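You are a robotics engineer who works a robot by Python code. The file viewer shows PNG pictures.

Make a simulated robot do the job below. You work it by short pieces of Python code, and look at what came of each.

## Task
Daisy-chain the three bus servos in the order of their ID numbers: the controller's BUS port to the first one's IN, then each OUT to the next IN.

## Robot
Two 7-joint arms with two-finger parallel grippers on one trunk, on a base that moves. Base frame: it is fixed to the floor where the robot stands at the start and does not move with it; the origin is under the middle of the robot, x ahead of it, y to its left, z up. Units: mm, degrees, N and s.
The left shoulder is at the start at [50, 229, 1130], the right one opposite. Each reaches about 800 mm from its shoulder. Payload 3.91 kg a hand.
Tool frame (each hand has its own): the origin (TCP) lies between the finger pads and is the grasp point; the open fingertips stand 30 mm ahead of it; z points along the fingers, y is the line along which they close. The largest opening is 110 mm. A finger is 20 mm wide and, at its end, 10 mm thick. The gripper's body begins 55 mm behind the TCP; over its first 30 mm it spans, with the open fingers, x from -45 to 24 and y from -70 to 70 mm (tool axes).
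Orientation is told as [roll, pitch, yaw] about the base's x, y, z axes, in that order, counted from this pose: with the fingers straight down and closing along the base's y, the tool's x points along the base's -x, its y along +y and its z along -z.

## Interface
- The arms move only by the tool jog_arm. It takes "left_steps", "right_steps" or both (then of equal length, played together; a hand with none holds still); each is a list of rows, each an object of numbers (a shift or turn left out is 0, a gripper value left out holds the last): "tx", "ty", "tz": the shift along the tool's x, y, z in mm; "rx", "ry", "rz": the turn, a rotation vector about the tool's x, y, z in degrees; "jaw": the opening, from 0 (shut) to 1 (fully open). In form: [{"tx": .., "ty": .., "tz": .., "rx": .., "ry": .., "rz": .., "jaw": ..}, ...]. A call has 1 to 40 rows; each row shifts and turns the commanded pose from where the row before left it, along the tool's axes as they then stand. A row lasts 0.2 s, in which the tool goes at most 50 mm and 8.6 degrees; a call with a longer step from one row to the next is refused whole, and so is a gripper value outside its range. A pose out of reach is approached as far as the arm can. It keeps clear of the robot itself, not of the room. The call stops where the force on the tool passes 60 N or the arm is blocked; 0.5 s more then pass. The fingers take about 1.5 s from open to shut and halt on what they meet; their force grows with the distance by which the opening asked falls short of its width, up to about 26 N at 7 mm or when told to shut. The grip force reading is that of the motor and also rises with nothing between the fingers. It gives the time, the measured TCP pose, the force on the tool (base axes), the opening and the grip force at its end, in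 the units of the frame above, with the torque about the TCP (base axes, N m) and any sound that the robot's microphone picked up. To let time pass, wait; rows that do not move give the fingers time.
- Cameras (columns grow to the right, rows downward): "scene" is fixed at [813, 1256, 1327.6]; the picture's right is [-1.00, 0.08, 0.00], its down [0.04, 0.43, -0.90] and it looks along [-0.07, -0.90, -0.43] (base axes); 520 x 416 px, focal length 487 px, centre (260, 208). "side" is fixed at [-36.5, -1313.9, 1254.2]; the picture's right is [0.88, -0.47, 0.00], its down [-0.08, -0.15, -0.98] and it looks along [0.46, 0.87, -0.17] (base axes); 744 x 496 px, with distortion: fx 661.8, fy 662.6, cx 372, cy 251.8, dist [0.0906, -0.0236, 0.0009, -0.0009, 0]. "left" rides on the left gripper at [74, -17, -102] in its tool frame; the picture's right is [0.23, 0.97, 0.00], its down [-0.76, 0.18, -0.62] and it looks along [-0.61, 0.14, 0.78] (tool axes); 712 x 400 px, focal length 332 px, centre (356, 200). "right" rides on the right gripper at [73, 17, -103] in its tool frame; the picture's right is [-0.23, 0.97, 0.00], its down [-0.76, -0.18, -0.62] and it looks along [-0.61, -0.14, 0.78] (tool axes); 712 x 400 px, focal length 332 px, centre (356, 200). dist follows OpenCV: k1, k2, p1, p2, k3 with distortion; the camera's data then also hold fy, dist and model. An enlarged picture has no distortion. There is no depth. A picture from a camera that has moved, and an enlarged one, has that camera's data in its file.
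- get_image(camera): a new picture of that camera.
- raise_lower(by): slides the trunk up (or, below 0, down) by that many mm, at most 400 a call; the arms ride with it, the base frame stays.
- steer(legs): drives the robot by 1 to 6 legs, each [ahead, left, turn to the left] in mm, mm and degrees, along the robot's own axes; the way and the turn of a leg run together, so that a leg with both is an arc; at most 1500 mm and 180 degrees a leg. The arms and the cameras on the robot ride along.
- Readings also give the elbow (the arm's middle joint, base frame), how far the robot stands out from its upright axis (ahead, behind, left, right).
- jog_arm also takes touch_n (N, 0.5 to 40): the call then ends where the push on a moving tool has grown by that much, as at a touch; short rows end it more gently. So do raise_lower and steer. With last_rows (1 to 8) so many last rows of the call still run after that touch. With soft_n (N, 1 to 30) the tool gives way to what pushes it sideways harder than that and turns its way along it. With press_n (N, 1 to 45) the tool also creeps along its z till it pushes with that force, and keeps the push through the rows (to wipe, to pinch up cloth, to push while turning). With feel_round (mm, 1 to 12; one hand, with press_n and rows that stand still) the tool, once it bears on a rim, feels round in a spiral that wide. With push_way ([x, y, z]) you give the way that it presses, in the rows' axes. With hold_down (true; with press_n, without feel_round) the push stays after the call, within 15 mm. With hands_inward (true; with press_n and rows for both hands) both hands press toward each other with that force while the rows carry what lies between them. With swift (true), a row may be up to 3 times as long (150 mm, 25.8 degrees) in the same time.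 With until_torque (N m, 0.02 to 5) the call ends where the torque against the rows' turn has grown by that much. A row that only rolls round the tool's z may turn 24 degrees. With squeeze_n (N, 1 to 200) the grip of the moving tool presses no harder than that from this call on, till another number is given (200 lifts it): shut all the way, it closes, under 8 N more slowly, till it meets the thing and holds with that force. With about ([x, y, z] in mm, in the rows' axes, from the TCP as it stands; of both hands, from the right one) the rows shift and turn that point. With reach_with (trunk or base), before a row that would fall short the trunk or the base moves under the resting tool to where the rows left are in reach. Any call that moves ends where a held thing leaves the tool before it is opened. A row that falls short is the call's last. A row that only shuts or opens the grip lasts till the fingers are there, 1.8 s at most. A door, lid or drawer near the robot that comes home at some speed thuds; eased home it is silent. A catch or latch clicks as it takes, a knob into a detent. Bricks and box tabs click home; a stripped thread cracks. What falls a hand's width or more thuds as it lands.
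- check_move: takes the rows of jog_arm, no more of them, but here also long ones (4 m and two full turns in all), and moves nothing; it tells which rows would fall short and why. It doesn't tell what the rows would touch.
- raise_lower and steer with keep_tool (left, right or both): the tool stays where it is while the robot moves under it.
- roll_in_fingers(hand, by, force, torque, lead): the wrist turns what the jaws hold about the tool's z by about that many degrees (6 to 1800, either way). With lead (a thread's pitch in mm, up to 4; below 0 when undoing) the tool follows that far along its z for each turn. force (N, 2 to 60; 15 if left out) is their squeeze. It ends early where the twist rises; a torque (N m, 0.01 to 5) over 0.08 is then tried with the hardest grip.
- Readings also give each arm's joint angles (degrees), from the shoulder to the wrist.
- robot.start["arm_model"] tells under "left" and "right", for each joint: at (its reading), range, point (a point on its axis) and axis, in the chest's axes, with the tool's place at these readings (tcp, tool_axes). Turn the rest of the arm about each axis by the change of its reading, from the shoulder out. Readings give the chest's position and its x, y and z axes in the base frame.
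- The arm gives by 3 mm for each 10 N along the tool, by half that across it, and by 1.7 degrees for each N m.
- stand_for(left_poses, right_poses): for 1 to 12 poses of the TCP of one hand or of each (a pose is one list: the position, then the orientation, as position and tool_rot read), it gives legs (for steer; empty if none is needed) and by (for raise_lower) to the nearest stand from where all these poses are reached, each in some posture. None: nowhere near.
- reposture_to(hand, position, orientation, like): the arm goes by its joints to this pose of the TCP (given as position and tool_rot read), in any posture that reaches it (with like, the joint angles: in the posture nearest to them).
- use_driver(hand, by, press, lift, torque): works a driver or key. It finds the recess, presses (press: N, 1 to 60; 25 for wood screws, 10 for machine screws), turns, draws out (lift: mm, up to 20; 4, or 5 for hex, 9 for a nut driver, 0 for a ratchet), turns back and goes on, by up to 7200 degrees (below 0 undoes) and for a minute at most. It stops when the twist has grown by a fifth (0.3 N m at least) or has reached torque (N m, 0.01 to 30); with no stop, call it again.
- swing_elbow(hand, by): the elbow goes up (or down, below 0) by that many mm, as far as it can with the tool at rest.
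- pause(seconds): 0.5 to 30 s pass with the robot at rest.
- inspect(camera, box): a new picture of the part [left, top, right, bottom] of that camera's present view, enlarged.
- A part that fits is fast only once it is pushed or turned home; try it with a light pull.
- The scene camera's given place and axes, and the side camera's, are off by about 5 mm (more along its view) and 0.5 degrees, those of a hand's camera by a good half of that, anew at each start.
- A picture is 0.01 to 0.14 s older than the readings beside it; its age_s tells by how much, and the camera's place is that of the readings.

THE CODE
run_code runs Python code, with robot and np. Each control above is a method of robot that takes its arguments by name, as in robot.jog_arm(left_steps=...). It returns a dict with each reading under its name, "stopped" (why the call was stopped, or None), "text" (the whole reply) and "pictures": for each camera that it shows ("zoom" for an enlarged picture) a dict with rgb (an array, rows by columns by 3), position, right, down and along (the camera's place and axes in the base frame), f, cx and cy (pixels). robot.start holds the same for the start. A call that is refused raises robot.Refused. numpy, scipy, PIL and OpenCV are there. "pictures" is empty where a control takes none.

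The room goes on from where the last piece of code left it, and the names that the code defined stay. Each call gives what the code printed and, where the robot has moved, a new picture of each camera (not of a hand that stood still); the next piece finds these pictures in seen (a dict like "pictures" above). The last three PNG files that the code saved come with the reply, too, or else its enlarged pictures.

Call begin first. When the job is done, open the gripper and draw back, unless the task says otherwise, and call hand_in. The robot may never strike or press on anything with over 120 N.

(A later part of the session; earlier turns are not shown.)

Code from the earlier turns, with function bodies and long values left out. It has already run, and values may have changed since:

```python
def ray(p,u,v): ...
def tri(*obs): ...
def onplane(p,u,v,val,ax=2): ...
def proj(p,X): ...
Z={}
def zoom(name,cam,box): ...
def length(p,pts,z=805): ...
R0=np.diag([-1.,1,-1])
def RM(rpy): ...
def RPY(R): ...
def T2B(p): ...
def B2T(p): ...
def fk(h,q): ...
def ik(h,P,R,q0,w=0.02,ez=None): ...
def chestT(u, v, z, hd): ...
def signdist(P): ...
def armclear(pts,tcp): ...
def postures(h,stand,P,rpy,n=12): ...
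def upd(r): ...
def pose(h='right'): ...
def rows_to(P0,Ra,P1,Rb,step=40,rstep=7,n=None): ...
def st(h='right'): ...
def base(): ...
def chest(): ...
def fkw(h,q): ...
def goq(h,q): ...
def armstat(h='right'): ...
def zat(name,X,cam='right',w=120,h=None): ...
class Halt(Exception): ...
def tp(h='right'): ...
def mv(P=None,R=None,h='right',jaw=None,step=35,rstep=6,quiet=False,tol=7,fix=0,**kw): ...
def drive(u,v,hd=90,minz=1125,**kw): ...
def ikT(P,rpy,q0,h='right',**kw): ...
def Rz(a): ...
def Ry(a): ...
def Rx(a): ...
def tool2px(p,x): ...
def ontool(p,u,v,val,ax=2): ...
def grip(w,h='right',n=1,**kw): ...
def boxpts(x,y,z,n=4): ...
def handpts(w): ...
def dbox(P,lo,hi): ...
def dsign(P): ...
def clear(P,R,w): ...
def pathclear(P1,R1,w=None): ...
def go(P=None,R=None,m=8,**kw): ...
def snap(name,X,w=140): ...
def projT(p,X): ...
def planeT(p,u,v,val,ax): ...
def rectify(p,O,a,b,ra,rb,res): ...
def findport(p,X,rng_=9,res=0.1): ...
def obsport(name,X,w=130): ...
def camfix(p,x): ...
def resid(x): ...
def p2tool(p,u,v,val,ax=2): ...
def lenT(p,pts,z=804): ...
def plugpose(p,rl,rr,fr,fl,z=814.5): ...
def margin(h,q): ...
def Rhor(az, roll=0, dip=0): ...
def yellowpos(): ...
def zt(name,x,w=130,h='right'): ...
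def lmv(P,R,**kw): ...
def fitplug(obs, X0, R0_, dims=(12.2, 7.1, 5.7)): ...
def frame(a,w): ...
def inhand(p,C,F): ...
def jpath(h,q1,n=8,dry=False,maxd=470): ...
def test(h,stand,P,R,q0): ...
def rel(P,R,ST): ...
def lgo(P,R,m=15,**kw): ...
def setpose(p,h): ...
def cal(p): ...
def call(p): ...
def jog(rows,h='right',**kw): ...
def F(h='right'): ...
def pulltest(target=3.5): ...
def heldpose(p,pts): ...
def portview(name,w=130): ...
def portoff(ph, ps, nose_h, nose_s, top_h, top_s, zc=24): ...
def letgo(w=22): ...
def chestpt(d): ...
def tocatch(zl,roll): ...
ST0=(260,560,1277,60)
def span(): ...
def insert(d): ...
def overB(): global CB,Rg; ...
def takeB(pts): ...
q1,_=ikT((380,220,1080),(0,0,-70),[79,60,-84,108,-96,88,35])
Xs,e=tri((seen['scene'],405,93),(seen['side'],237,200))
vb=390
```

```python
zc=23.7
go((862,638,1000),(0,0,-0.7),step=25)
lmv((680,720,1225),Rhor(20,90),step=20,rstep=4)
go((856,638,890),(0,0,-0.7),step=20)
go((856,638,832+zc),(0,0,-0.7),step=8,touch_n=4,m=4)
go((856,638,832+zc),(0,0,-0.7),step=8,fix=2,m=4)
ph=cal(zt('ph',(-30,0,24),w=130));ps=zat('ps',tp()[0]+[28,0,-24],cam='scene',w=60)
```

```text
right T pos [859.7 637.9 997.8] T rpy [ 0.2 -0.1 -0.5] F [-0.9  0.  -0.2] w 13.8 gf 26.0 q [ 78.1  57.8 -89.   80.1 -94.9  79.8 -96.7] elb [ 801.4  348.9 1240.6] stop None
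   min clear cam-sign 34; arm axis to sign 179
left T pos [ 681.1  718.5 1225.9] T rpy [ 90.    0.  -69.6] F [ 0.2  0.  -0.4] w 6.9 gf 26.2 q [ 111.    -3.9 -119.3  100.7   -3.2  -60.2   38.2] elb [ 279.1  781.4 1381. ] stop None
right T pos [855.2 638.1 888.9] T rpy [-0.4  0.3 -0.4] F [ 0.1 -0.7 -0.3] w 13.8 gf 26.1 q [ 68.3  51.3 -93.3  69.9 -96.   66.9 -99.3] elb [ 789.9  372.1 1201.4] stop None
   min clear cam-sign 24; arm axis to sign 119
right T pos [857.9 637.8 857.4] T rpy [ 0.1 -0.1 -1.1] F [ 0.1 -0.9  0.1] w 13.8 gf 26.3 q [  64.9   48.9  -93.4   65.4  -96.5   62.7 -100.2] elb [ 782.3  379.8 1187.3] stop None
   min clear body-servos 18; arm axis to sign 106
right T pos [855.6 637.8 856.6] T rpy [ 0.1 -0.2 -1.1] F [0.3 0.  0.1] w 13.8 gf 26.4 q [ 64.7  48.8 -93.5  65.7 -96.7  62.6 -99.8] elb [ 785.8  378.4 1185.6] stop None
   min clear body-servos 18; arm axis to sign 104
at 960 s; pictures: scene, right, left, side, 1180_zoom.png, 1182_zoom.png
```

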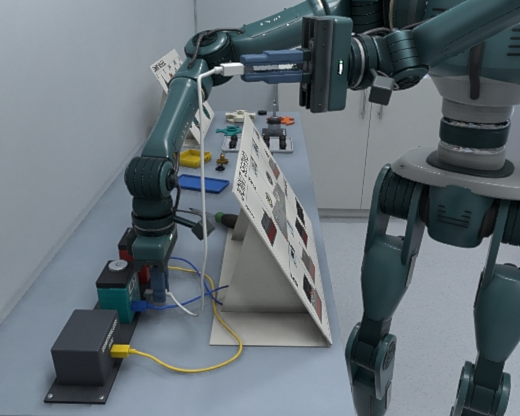

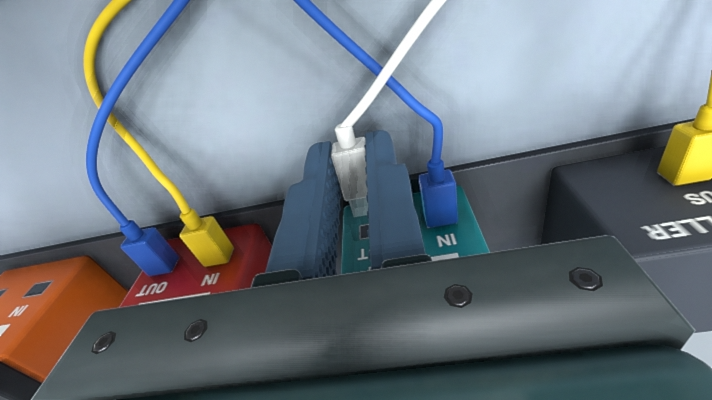

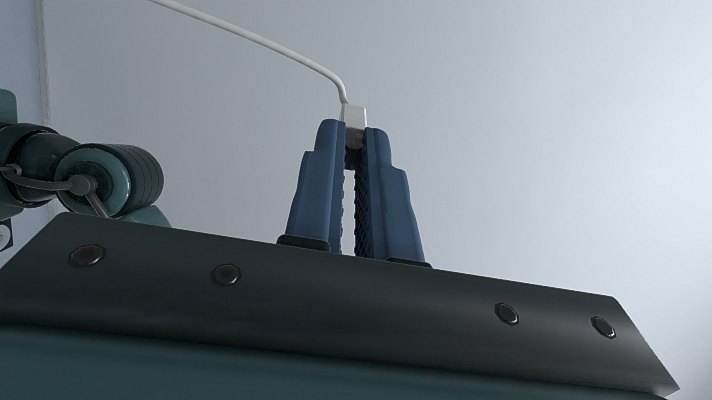

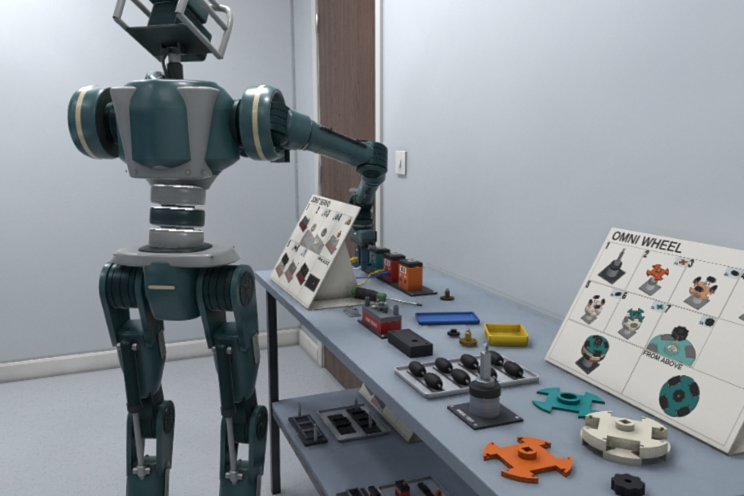

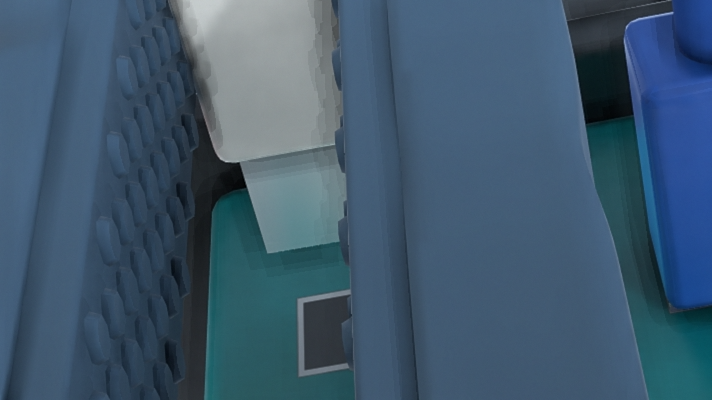

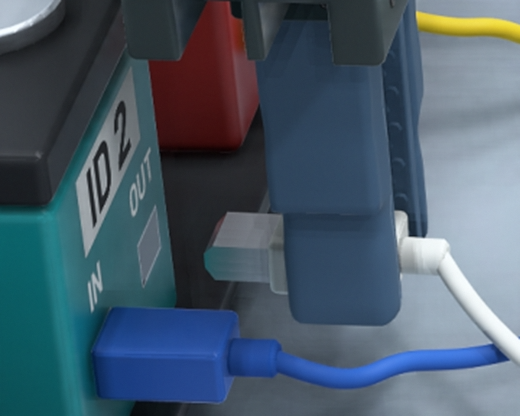

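```python
d=portoff(ph,ps,(268,253),(226,212),(299,376),(156,205),zc)
jog([{'tx':float((d[0]+8)/3),'ty':float(d[1]/3),'tz':float(d[2]/3)}]*3+[{}],touch_n=4)
ph=cal(zt('ph',(-30,0,24),w=120));ps=zat('ps',tp()[0]+[28,0,-24],cam='scene',w=60)
```

```text
nose corner [-26.9  -5.6  19.6] port corner [896.5 631.7 837.4] [-41.2  -5.9  18.6] err [0.1 0.1] => move in tool [-14.3   1.    0.3]
right T pos [862.5 639.4 855. ] T rpy [ 0.1 -0.1 -1.1] F [ 0.8 -0.3 -0.7] w 13.8 gf 25.5 q [  64.7   48.2  -93.2   63.7  -96.1   62.7 -101.4] elb [ 788.6  382.8 1181.4] stop None
["right joints allow a turn about the tool's z of: [270.0, -70.0]", 'stops so far: 1']
at 961 s; pictures: scene, right, side, 1186_zoom.png, 1188_zoom.png
```

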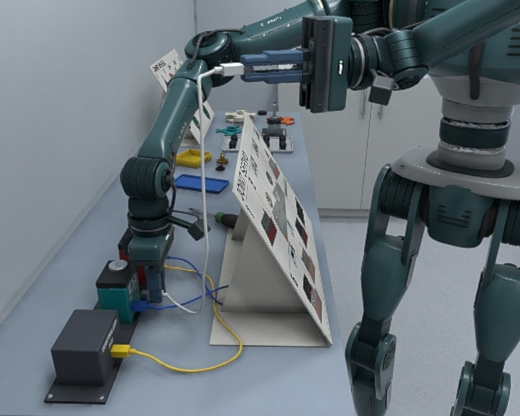

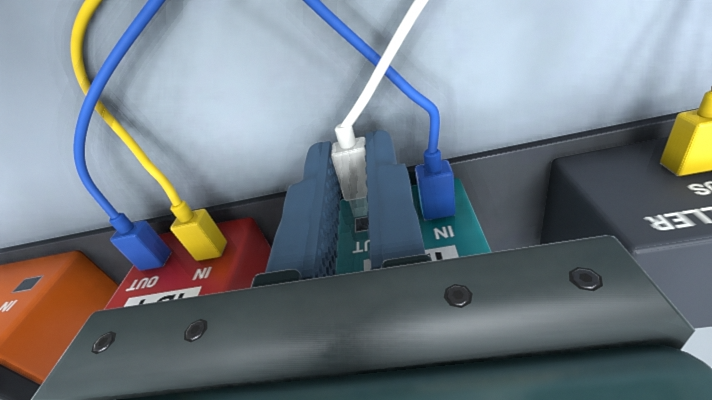

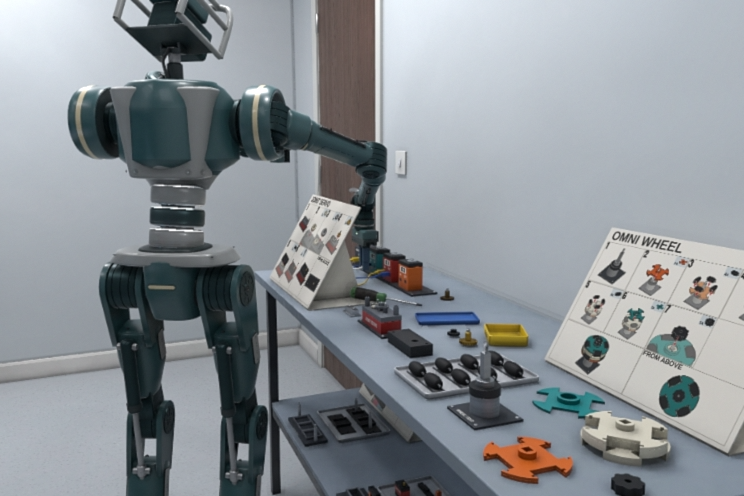

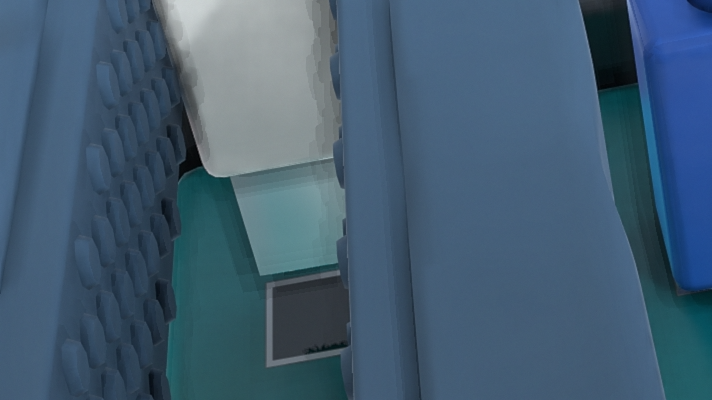

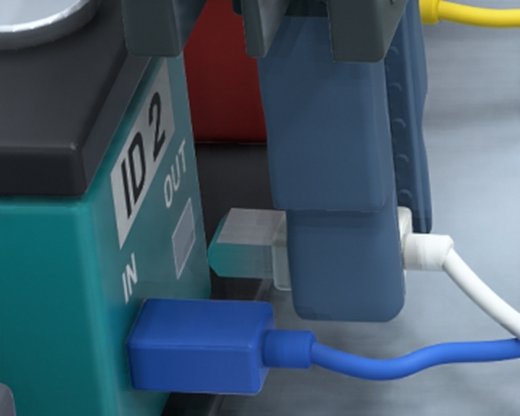

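```python
d=portoff(ph,ps,(260,275),(231,208),(266,367),(191,197),zc)
ok=insert(d);print(ok)
ph=cal(zt('ph',(-20,0,24),w=140));ps=zat('ps',tp()[0]+[15,0,-24],cam='scene',w=60)
```

```text
nose corner [-26.8  -5.6  19.6] port corner [898.3 631.9 837.4] [-35.3  -7.   18.1] err [0.2 0.2] => move in tool [-8.5 -0.1 -0.3]
right T pos [863.  639.5 856. ] T rpy [ 0.1 -0.1 -1.1] F [0.3 0.  0.9] w 13.8 gf 26.0 q [  64.7   48.2  -93.1   63.3  -95.9   62.8 -101.8] elb [ 784.5  382.6 1180.8] stop None
["right joints allow a turn about the tool's z of: [270.0, -70.0]", 'stops so far: 1']
right T pos [876.1 638.4 855.4] T rpy [ 0.   0.1 -1.1] F [-1.2 -0.5  0.2] w 13.8 gf 25.9 q [  64.6   47.2  -92.3   59.3  -94.5   63.3 -105.4] elb [ 782.4  391.7 1181.6] stop stopped in row 15 (right hand): the force on the tool changed by as much as was asked; the commanded pose now lies on the row's line, as far along as the tool got
["right joints allow a turn about the tool's z of: [280.0, -60.0]", 'stops so far: 1', "stopped in row 15 (right hand): the force on the tool changed by as much as was asked; the commanded pose now lies on the row's line, as far along as the tool got"]
advanced 13.1 shoulder gap was 6.5
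right T pos [880.9 637.7 855.3] T rpy [-0.5  1.2 -0.8] F [-20.1  -6.    4.5] w 13.8 gf 26.2 q [  64.4   45.8  -91.7   55.3  -92.5   64.4 -109. ] elb [ 779.4  394.8 1178.4] stop None
["right joints allow a turn about the tool's z of: [280.0, -60.0]", 'heard: snap', 'stops so far: 1']
start [-20.7  -5.5   4.8] 880.9
3.0 [-15.8  -2.7   1.5] [880.8 637.8 855.2]
3.0 [-11.4  -2.3   1.2] [880.7 637.8 855.1]
3.0 [-5.7 -2.5  2.2] [880.5 637.9 854.9]
3.0 [ 0.4 -0.3 -1.2] [880.9 639.1 855.8]
1.1 [3.5 0.6 0. ] [880.8 639.1 855.7]
0.6 [ 2.3  0.9 -0.6] [880.8 639.1 855.7]
0.6 [ 3.9 -0.6  0.2] [880.6 639.2 855.6]
True
at 975 s; pictures: scene, right, side, 1202_zoom.png, 1204_zoom.png
```

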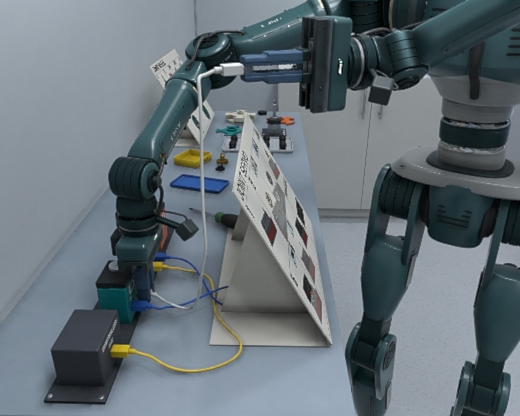

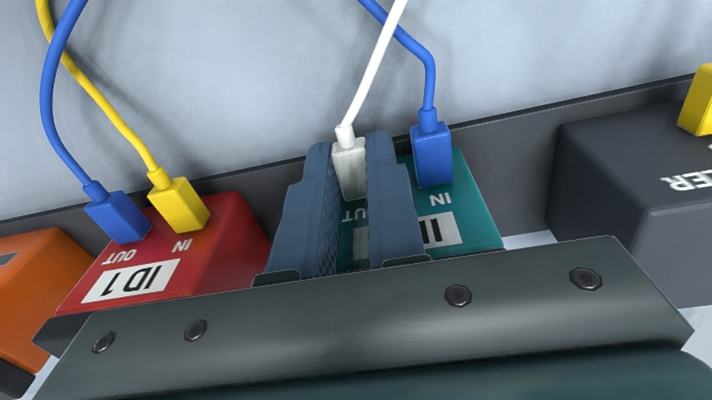

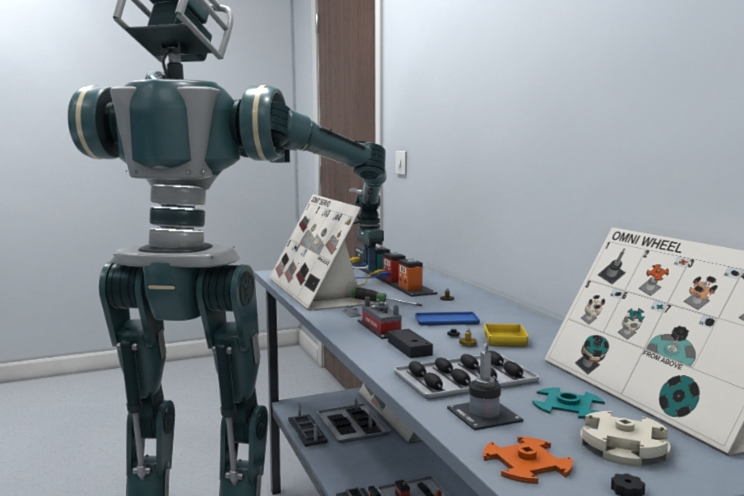

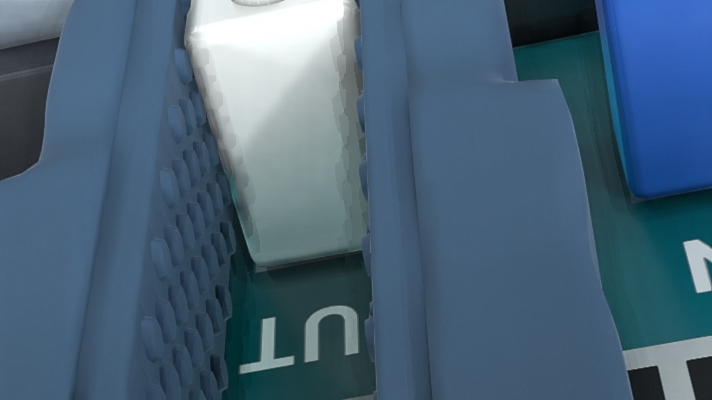

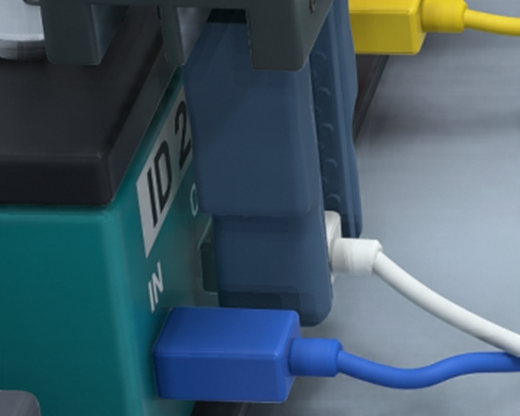

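```python
jog([{'tx':-1.2},{}]);letgo(22)
go((875,620,1020),(0,0,0),step=20)
go((860,630,1180),(0,0,0),step=25)
lgo((685,690,1135),Rhor(20,90),step=15)
go((850,650,1195),(0,0,-90),step=25)
b2=overB()
```

```text
right T pos [880.7 639.2 855.7] T rpy [-0.3 -0.6 -1.2] F [ 2.1  0.3 -0.3] w 13.8 gf 25.8 q [  64.7   46.8  -92.3   58.4  -94.9   63.5 -105.7] elb [ 781.1  390.5 1180.3] stop None
["right joints allow a turn about the tool's z of: [280.0, -60.0]", 'stops so far: 1']
right T pos [880.7 639.2 855.7] T rpy [-0.4 -0.2 -1.3] F [-0.4 -1.7  0.7] w 13.8 gf 26.2 q [  64.6   46.6  -92.2   57.9  -94.6   63.6 -106. ] elb [ 783.1  391.4 1185.8] stop None
["right joints allow a turn about the tool's z of: [280.0, -60.0]", 'stops so far: 1']
right T pos [880.6 639.6 855.8] T rpy [-0.4 -0.2 -1.3] F [-0.9  0.6 -0.8] w 22.1 gf 0.0 q [  64.7   46.7  -92.2   58.   -94.6   63.6 -105.9] elb [ 780.   390.8 1182.6] stop None
right T pos [876.5 638.6 896.7] T rpy [-0.4 -0.2 -1.3] F [0.1 0.1 1.6] w 22.1 gf 0.0 q [  68.4   50.9  -91.8   66.   -95.7   67.8 -102.2] elb [ 790.6  375.5 1198.2] stop None
   min clear fing-servos 4; arm axis to sign 130
right T pos [ 876.5  617.2 1017.2] T rpy [0.3 0.  0.3] F [-0.9  0.2 -0.4] w 22.1 gf 0.1 q [  79.2   61.6  -87.4   81.2  -94.    82.  -100.4] elb [ 804.   327.5 1252.6] stop None
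   min clear fing-servos 9; arm axis to sign 189
right T pos [ 858.9  632.3 1181.8] T rpy [-0.1  0.   0.3] F [-0.1 -0.  -0.3] w 22.1 gf 0.1 q [ 94.2  58.6 -80.3  81.6 -89.7 103.6 -97.1] elb [ 804.1  345.6 1303. ] stop None
   min clear cam-sign 55; arm axis to sign 229
left T pos [ 685.1  691.8 1134.5] T rpy [ 90.    0.1 -70.2] F [-0.6  0.4 -0.4] w 6.9 gf 25.0 q [  97.1   -9.1 -122.7   95.9  -12.7  -66.7   37.8] elb [ 305.4  775.9 1300.7] stop None
   left clear 55 arm 226
right T pos [ 850.8  650.5 1194.7] T rpy [ -0.2   0.  -90.1] F [-0.1  0.1 -0.6] w 22.1 gf 0.0 q [ 94.6  54.7 -77.3  78.5 -90.3 106.6  -5.8] elb [ 801.   367.3 1297.8] stop None
   min clear fing-sign 138; arm axis to sign 227
right T pos [ 807.5  693.5 1203.5] T rpy [  -0.3    0.1 -160.4] F [ 0.8  0.3 -1. ] w 35.8 gf 0.1 q [ 97.4  47.3 -79.7  77.5 -88.4 106.2  71.3] elb [ 793.2  404.6 1310.3] stop None
   min clear fing-sign 122; arm axis to sign 231
right T pos [ 732.8  708.4 1190. ] T rpy [  -0.1    0.1 -160.2] F [ 0.1 -0.5  0.1] w 35.8 gf 0.0 q [ 95.4  43.9 -79.1  87.7 -86.6 104.6  84.8] elb [ 787.8  421.5 1301.4] stop None
   min clear fing-sign 92; arm axis to sign 227
right T pos [ 732.1  708.4 1159.2] T rpy [  -0.1    0.1 -160.2] F [0.  0.5 0.7] w 35.8 gf 0.1 q [ 92.3  44.9 -80.1  89.6 -88.5 101.4  85.3] elb [ 789.4  416.9 1288.3] stop None
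   min clear fing-sign 60; arm axis to sign 217
at 994 s; pictures: scene, right, left, side, 1227_zoom.png, 1229_zoom.png
```

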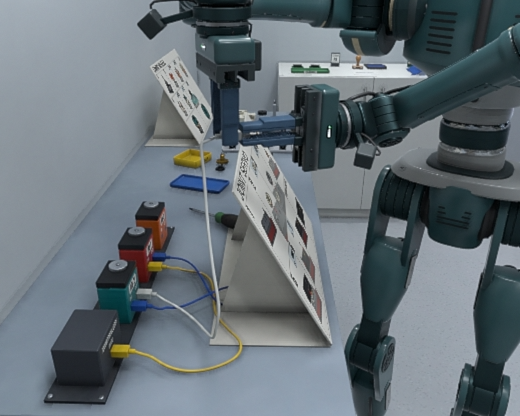

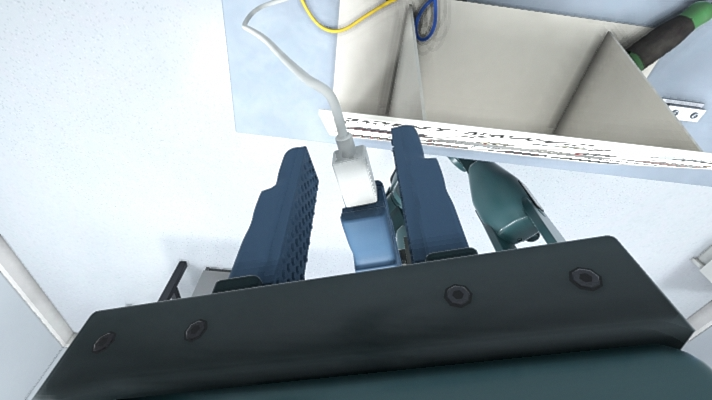

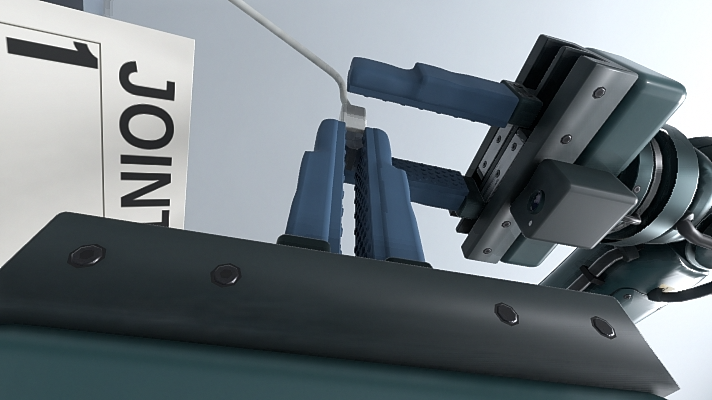

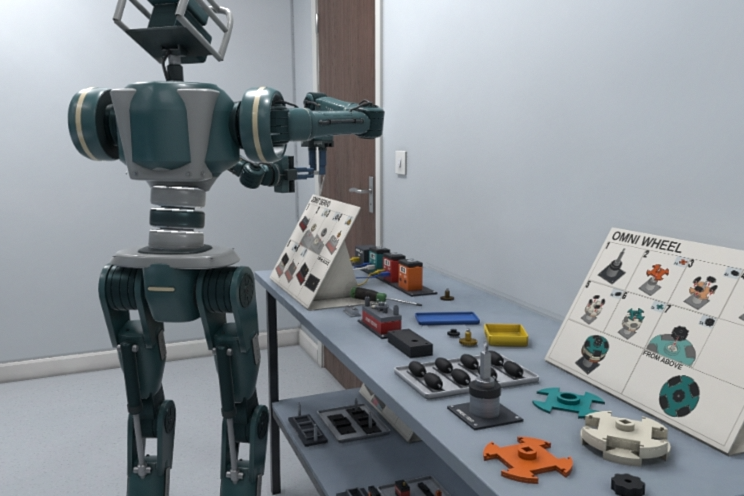

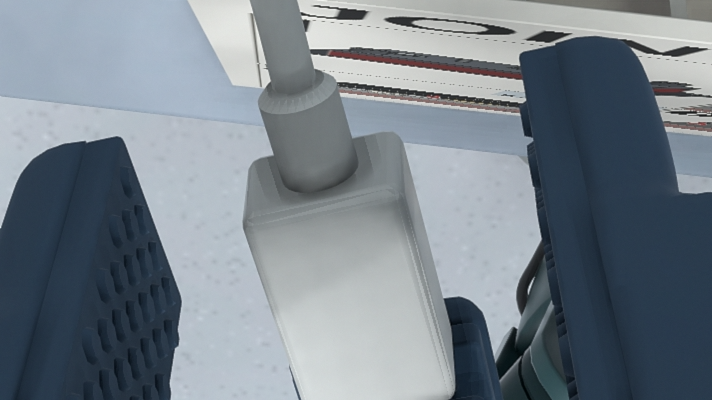

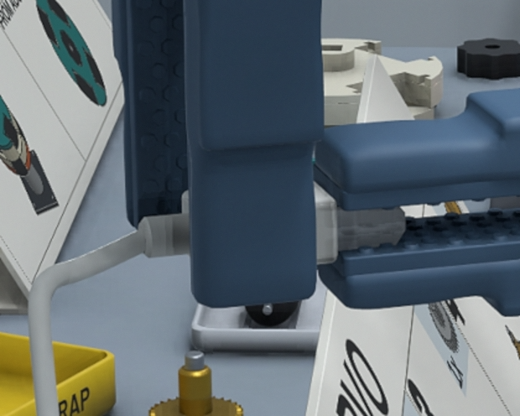

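```python
b2=cal(zt('b2',(-5,0,21),w=160))
```

```text
at 994 s; pictures: 1232_zoom.png
```

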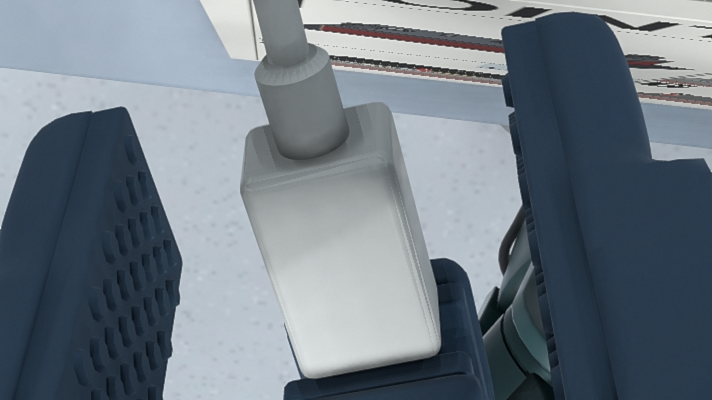

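```python
takeB([(248,131),(241,192),(389,164),(388,100),(304,380),(441,354)])
go((820,620,1140),(0,0,-90),step=15,rstep=5)
go((860,540,1110),(0,0,0),step=15,rstep=5)
zat('k',tp()[0]+[0,0,-24],cam='scene',w=60)
```

```text
rms px 1.5 centre [ 726.8  706.  1137.7] off []
in hand [-5.8 -0.  22. ] axis [-0.999, 0.012, 0.04] pitch 2.3
right T pos [ 730.7  707.8 1158.5] T rpy [  -0.1    0.1 -160.2] F [0.5 0.5 0.5] w 35.8 gf 0.1 q [ 92.2  44.9 -80.1  90.  -88.5 101.3  85.7] elb [ 789.4  416.9 1288.3] stop None
["right joints allow a turn about the tool's z of: [80.0, -250.0]", 'stops so far: 1']
right T pos [ 729.7  708.9 1157.9] T rpy [   0.3   -0.1 -160.2] F [-0.7 -0.4  0.2] w 19.8 gf 0.2 q [ 91.7  44.6 -80.5  89.8 -88.7 101.   85.6] elb [ 788.1  419.8 1292.2] stop None
right T pos [ 729.7  708.7 1158.2] T rpy [   0.3   -0.1 -160.2] F [ 0.1 -0.9  0.5] w 14.1 gf 25.8 q [ 91.8  44.6 -80.5  89.8 -88.7 101.   85.6] elb [ 788.1  419.8 1292.2] stop None
left T pos [ 684.9  691.9 1134.6] T rpy [ 89.9   0.1 -70.1] F [-0.9  0.6 -0.6] w 6.9 gf 26.4 q [  96.4   -9.3 -123.2   95.4  -13.2  -66.8   38.1] elb [ 307.9  771.8 1304. ] stop None
left T pos [ 685.   691.8 1134.6] T rpy [ 89.9   0.1 -70.1] F [ 0.4 -0.1 -0.7] w 26.0 gf 0.0 q [  96.4   -9.3 -123.2   95.4  -13.2  -66.8   38.1] elb [ 307.9  771.8 1304. ] stop None
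left T pos [ 637.4  673.5 1134.1] T rpy [ 89.9   0.1 -70.1] F [-0.6 -1.  -1.7] w 26.0 gf 0.0 q [  96.7   -5.3 -123.6  107.2  -14.5  -74.9   35.9] elb [ 291.   789.6 1306.3] stop None
   left clear 45 arm 266
left T pos [ 468.   726.6 1152.7] T rpy [ 90.4 -20.2 -55.3] F [-0.2 -0.3 -0.3] w 26.0 gf 0.1 q [  93.    19.7 -124.7  137.9  -21.7  -96.9   44.4] elb [ 167.4  847.7 1282.5] stop None
   left clear 73 arm 404
right T pos [ 820.4  620.6 1140.5] T rpy [ -0.2   0.2 -89.9] F [-0.4 -0.2 -0.6] w 14.0 gf 25.5 q [ 88.3  62.6 -78.3  93.7 -89.9 100.1   0.8] elb [ 806.1  325.  1276.1] stop None
   min clear fing-sign 55; arm axis to sign 210
right T pos [ 859.4  539.1 1109.7] T rpy [ 0.1 -0.2 -0.2] F [ 0.3 -0.5 -0.4] w 14.0 gf 26.2 q [ 81.8  77.  -76.5  99.3 -91.1  95.7 -97.8] elb [ 797.1  247.3 1270.3] stop None
   min clear fing-sign 86; arm axis to sign 211
at 1008 s; pictures: scene, right, left, side, 1246_zoom.png
```

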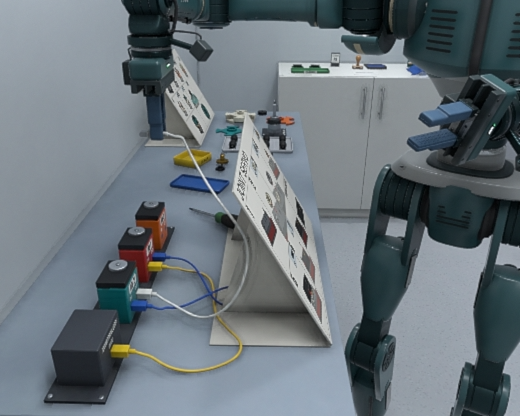

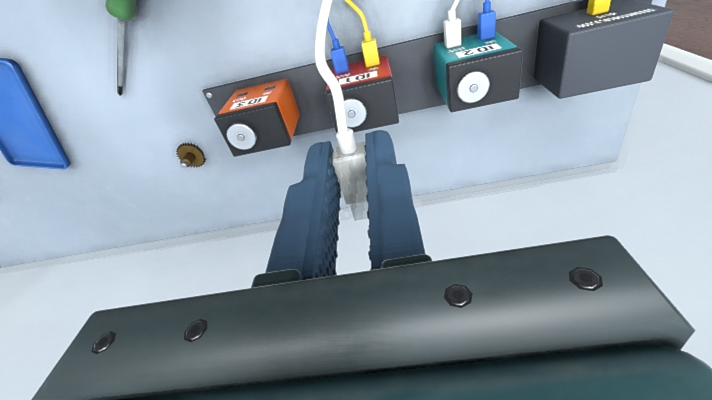

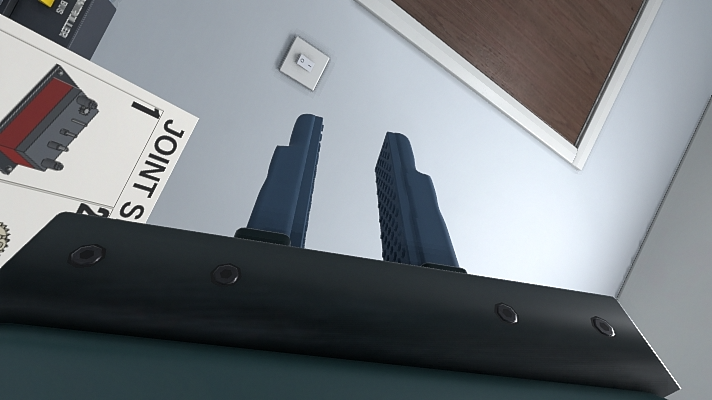

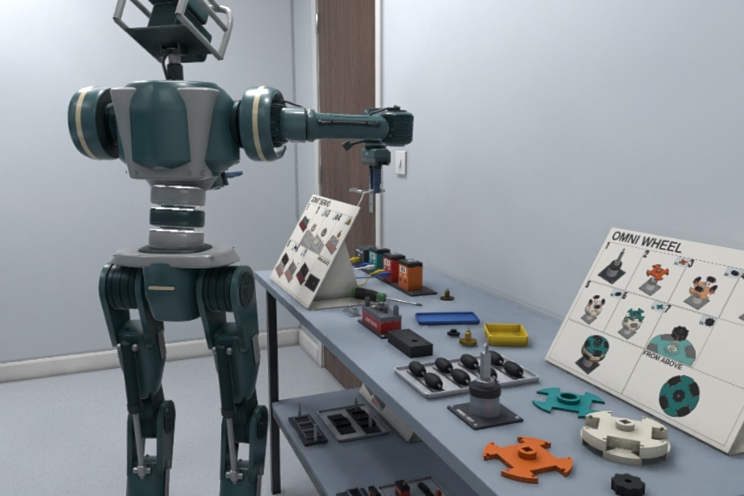

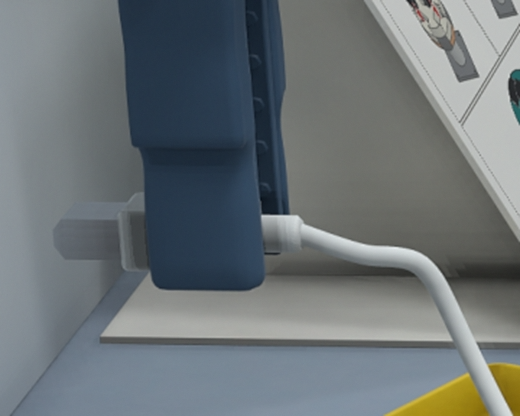

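```python
zc=23.0
go((860,450,1020),(0,0,-0.7),step=15)
go((856,433,890),(0,0,-0.7),step=12)
go((854,433,832+zc),(0,0,-0.7),step=8,touch_n=4,m=4)
go((854,433,832+zc),(0,0,-0.7),step=8,fix=2,m=4)
ph=cal(zt('ph',(-30,0,24),w=130));ps=zat('ps',tp()[0]+[28,0,-24],cam='scene',w=60)
```

```text
right T pos [ 861.2  449.9 1019.5] T rpy [ 0.1 -0.1 -0.3] F [ 0.1  0.5 -0.2] w 14.0 gf 25.9 q [  70.    91.9  -83.1  107.2  -93.5   77.3 -104. ] elb [ 769.1  172.2 1275.9] stop None
   min clear cam-sign 46; arm axis to sign 193
right T pos [855.7 433.6 890.3] T rpy [-0.2  0.2 -1.2] F [-0.3  0.2 -1. ] w 14.0 gf 25.6 q [  56.6   85.1  -92.    99.   -99.3   56.  -102.1] elb [ 780.   196.7 1251. ] stop None
   min clear cam-sign 25; arm axis to sign 121
right T pos [854.4 431.9 853.5] T rpy [-0.2  0.3 -0.7] F [-0.3  0.7  0.5] w 14.0 gf 25.9 q [  53.2   81.2  -93.6   94.4 -100.2   51.  -102.4] elb [ 785.5  212.3 1239. ] stop None
   min clear body-servos 17; arm axis to sign 110
right T pos [855.5 431.3 854.7] T rpy [-0.2  0.4 -0.7] F [-0.5  0.1 -0.2] w 14.0 gf 26.1 q [  53.2   81.3  -93.5   94.2  -99.9   51.2 -102.7] elb [ 785.7  211.9 1234.8] stop None
   min clear body-servos 15; arm axis to sign 112
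at 1017 s; pictures: scene, right, side, 1259_zoom.png, 1261_zoom.png
```

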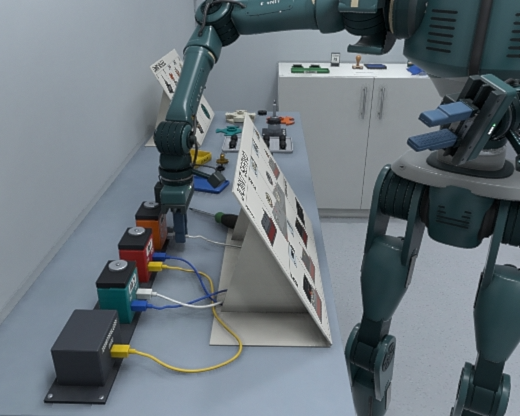

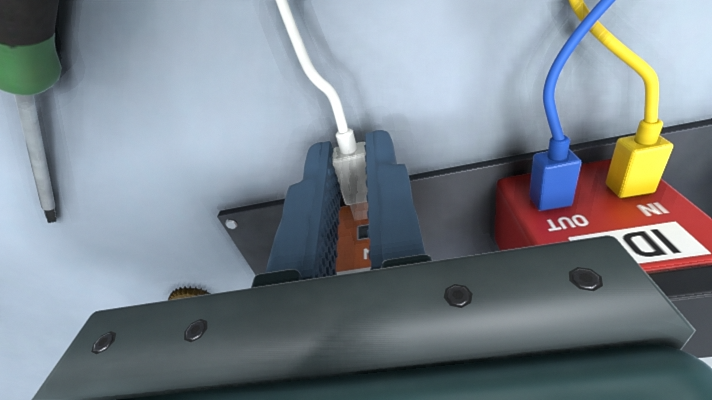

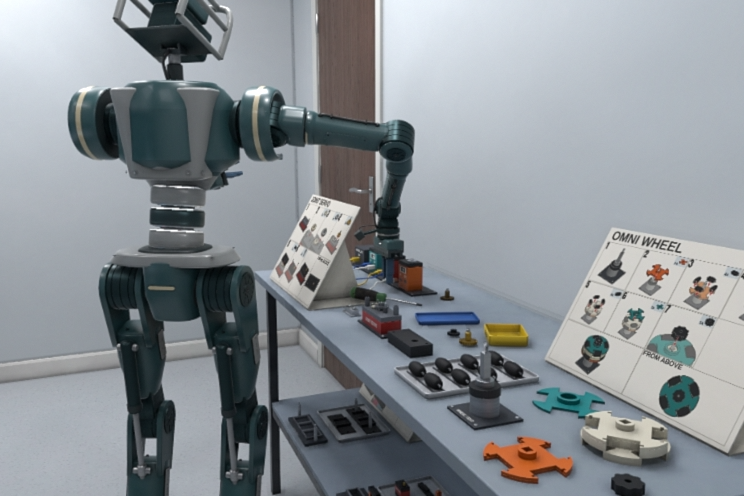

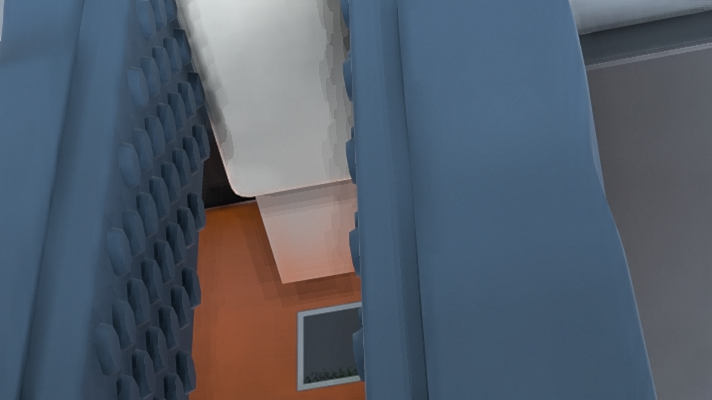

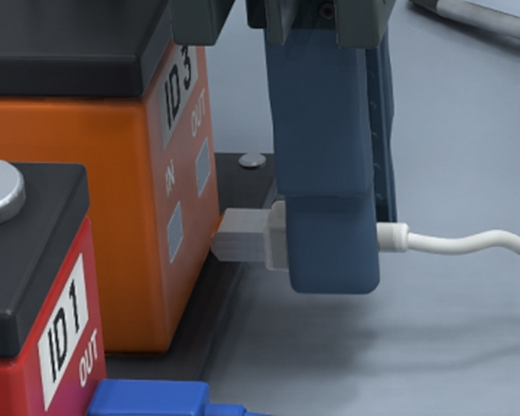

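```python
d=portoff(ph,ps,(282,284),(226,208),(298,391),(181,202),zc)
jog([{'tx':float((d[0]+8)/3),'ty':float(d[1]/3),'tz':float(d[2]/3)}]*3+[{}],touch_n=4)
ph=cal(zt('ph',(-30,0,24),w=120));ps=zat('ps',tp()[0]+[28,0,-24],cam='scene',w=60)
```

```text
nose corner [-28.6  -5.7  18.9] port corner [895.5 425.3 837.2] [-40.1  -6.8  17.7] err [0.4 0.4] => move in tool [-11.5   0.2   0.1]
right T pos [860.2 431.6 855. ] T rpy [-0.2  0.4 -0.6] F [-0.2 -0.6  0.1] w 14.0 gf 25.9 q [  53.2   81.1  -93.3   93.4  -99.4   51.2 -103.5] elb [ 782.7  214.4 1235.2] stop None
["right joints allow a turn about the tool's z of: [270.0, -60.0]", 'stops so far: 1']
at 1018 s; pictures: scene, right, side, 1265_zoom.png, 1267_zoom.png
```

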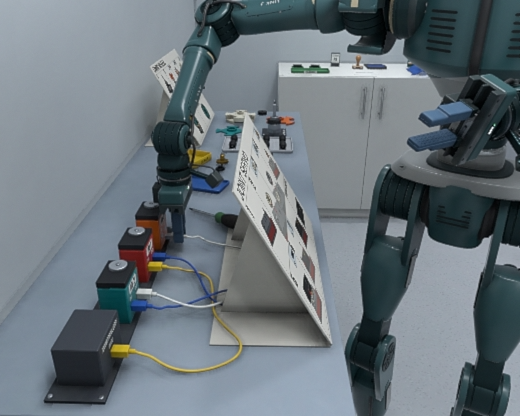

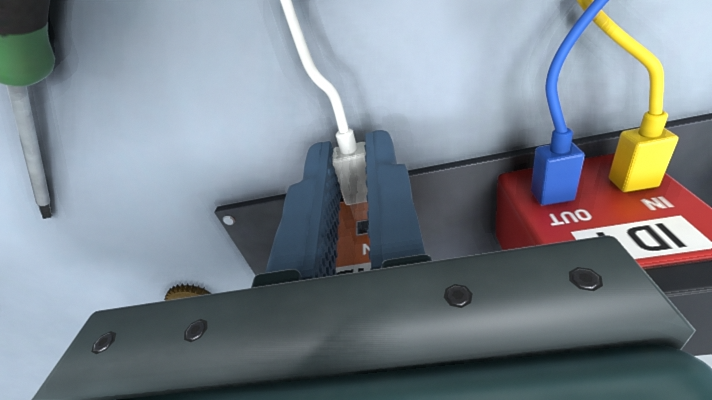

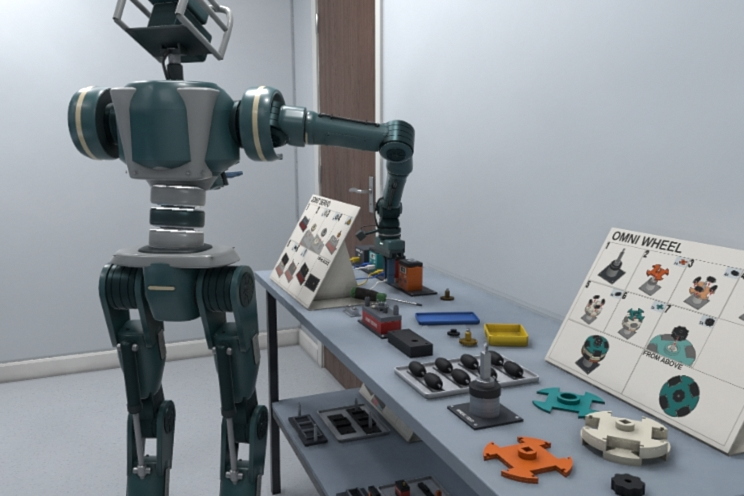

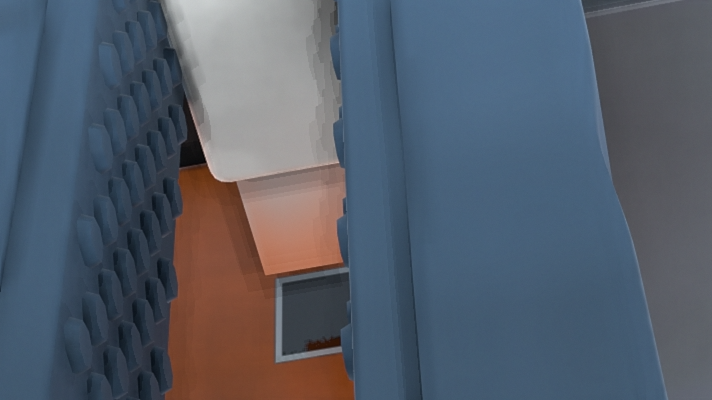

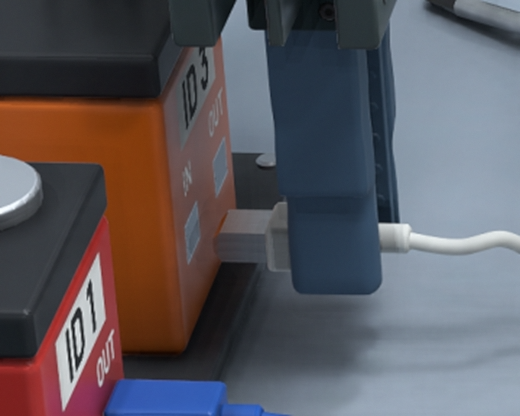

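```python
d=portoff(ph,ps,(265,275),(229,209),(276,363),(199,202),zc)
ok=insert(d);print(ok)
ph=cal(zt('ph',(-20,0,24),w=140));ps=zat('ps',tp()[0]+[15,0,-24],cam='scene',w=60)
```

```text
nose corner [-28.6  -5.7  18.9] port corner [894.8 425.2 837.9] [-36.3  -6.5  17.2] err [0.5 0.5] => move in tool [-7.7  0.6 -0.4]
right T pos [861.7 433.3 854.5] T rpy [-0.3  0.4 -0.6] F [ 0.4 -0.6  0.3] w 14.0 gf 26.5 q [  53.3   80.9  -93.2   92.9  -99.1   51.4 -103.9] elb [ 784.   214.  1237.5] stop None
["right joints allow a turn about the tool's z of: [270.0, -60.0]", 'stops so far: 1']
right T pos [873.3 432.4 855.1] T rpy [-0.4  0.2 -0.8] F [-2.4 -2.3  2.5] w 14.0 gf 25.9 q [  53.3   80.3  -92.6   90.4  -97.5   51.8 -106.4] elb [ 786.4  219.3 1233.3] stop stopped in row 14 (right hand): the force on the tool changed by as much as was asked; the commanded pose now lies on the row's line, as far along as the tool got
["right joints allow a turn about the tool's z of: [280.0, -60.0]", 'stops so far: 1', "stopped in row 14 (right hand): the force on the tool changed by as much as was asked; the commanded pose now lies on the row's line, as far along as the tool got"]
advanced 11.6 shoulder gap was 5.7
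right T pos [879.2 432.3 855.6] T rpy [-0.5  1.4 -0.6] F [-21.5  -4.4   3.8] w 14.0 gf 25.5 q [  53.3   79.5  -92.    87.3  -94.2   52.8 -110.3] elb [ 784.7  220.7 1231.8] stop None
["right joints allow a turn about the tool's z of: [280.0, -60.0]", 'heard: snap', 'stops so far: 1']
start [-20.6  -4.8   5.5] 879.2
3.0 [-15.1  -4.    4.9] [879.1 432.3 855.5]
3.0 [-11.6  -4.    5.7] [878.9 432.2 855.3]
3.0 [-4.7 -1.   2.2] [878.4 432.5 856.4]
2.7 [ 1.3 -2.6  2. ] [878.3 432.6 856.2]
0.9 [ 2.9 -2.9  0.1] [878.2 432.6 856.2]
0.6 [ 2.9 -2.1  0.1] [878.2 432.6 856.2]
0.6 [ 4.7 -2.4 -1.3] [878.2 432.6 856.2]
True
at 1031 s; pictures: scene, right, side, 1281_zoom.png, 1283_zoom.png
```

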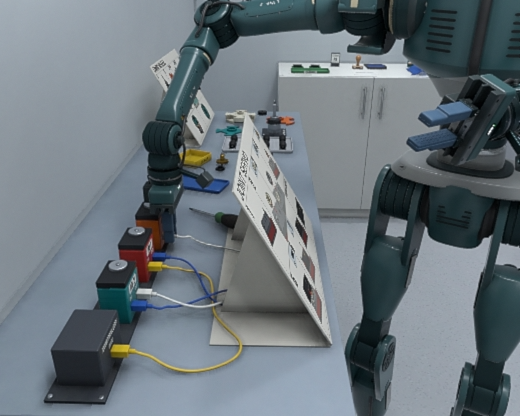

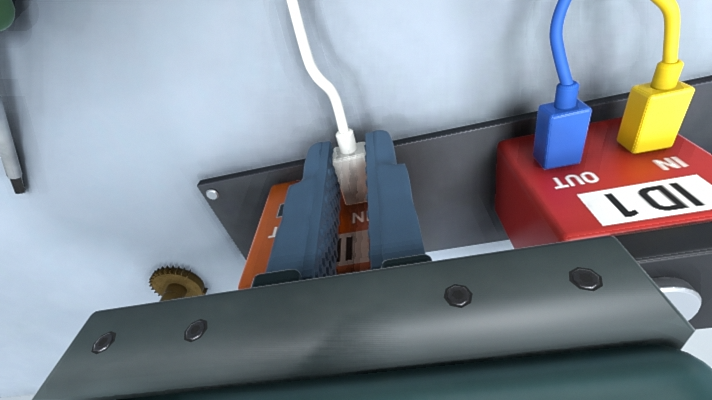

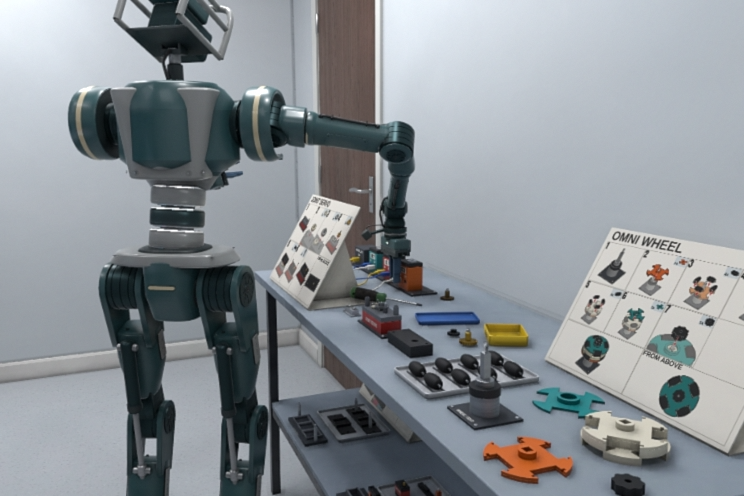

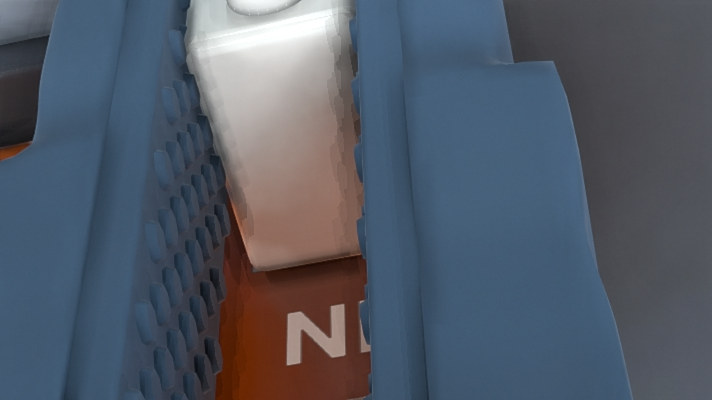

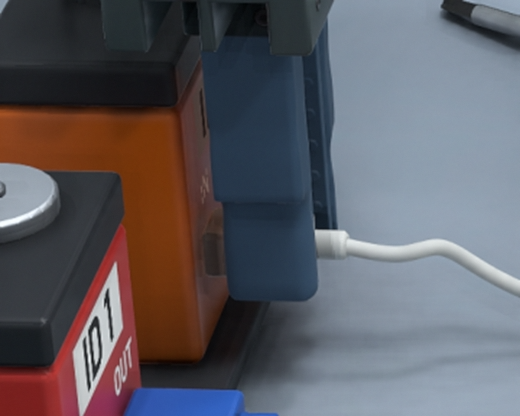

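```python
jog([{'tx':-1.2},{}]);letgo(24)
go((870,425,1020),(0,0,0),step=20)
go((850,380,1130),Ry(30)@R0,step=20,rstep=4,jaw=1.0)
s1=cal(snap('s1',(800,400,810),w=420))
zat('s2',(815,350,815),cam='scene',w=110);zat('s3',(815,330,815),cam='side',w=140)
print([k for k in Z.keys()]); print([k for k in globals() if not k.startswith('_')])
```

```text
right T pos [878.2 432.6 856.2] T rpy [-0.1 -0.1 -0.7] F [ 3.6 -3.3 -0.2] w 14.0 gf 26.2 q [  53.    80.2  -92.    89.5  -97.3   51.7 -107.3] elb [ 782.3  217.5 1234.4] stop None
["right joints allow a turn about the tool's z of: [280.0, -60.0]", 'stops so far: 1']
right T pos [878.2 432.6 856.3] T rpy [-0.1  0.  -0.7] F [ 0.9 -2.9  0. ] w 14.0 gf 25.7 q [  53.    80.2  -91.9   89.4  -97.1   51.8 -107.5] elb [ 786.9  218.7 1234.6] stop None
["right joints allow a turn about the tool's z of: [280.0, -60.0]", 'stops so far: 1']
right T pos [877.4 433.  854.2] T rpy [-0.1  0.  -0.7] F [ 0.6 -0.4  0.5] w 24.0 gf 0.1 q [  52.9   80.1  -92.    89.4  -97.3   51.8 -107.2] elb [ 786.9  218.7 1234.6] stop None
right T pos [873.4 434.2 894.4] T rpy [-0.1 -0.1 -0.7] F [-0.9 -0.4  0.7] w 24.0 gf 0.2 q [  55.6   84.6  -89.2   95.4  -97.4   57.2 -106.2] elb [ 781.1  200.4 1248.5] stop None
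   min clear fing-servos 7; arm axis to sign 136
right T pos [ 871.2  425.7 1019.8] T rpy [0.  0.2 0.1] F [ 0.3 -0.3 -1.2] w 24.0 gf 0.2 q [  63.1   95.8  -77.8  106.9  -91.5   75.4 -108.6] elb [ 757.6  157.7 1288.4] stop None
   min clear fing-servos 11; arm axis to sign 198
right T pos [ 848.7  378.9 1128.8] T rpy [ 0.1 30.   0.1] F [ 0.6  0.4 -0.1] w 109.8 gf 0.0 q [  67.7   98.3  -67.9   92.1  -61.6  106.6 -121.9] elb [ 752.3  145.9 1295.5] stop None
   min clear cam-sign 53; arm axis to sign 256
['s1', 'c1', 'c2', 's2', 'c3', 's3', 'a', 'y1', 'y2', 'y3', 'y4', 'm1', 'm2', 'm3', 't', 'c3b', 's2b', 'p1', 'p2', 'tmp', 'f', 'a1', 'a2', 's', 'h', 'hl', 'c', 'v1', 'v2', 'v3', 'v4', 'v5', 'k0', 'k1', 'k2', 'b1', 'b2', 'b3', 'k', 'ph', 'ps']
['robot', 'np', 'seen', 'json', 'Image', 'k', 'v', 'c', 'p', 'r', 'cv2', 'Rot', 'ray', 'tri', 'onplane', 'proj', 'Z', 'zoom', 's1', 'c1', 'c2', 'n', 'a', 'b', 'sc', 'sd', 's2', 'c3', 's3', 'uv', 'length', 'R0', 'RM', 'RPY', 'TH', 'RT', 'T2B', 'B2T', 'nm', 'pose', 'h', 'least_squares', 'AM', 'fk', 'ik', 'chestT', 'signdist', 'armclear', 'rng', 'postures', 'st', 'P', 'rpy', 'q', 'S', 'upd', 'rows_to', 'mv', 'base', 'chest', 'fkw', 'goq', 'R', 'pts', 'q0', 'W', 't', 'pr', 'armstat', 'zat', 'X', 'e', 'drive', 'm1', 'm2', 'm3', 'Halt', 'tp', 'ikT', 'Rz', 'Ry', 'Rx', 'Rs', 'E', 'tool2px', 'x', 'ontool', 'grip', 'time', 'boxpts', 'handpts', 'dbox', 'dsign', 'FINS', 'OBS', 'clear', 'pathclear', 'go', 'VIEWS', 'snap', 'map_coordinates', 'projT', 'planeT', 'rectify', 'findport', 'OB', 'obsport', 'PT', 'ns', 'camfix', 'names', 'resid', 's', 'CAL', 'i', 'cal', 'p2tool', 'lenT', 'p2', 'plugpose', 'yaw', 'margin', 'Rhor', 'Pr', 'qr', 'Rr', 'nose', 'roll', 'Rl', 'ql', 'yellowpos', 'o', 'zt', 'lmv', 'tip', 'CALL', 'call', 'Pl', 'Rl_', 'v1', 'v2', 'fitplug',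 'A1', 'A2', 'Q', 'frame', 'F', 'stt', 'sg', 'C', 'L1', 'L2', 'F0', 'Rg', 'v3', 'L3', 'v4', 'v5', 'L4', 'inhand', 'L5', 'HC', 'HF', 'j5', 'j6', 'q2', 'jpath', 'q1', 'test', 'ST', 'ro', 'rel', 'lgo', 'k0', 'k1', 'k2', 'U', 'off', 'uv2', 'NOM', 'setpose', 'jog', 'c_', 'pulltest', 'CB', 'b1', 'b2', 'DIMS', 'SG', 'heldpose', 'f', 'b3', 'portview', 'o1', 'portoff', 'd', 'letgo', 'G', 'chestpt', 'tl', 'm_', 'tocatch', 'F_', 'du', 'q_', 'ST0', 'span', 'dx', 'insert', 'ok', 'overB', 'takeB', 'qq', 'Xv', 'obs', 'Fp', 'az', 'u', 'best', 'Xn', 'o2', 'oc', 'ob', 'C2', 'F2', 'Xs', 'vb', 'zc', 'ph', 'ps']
at 1039 s; pictures: scene, right, side, 1295_zoom.png, 1297_zoom.png, 1299_zoom.png
```

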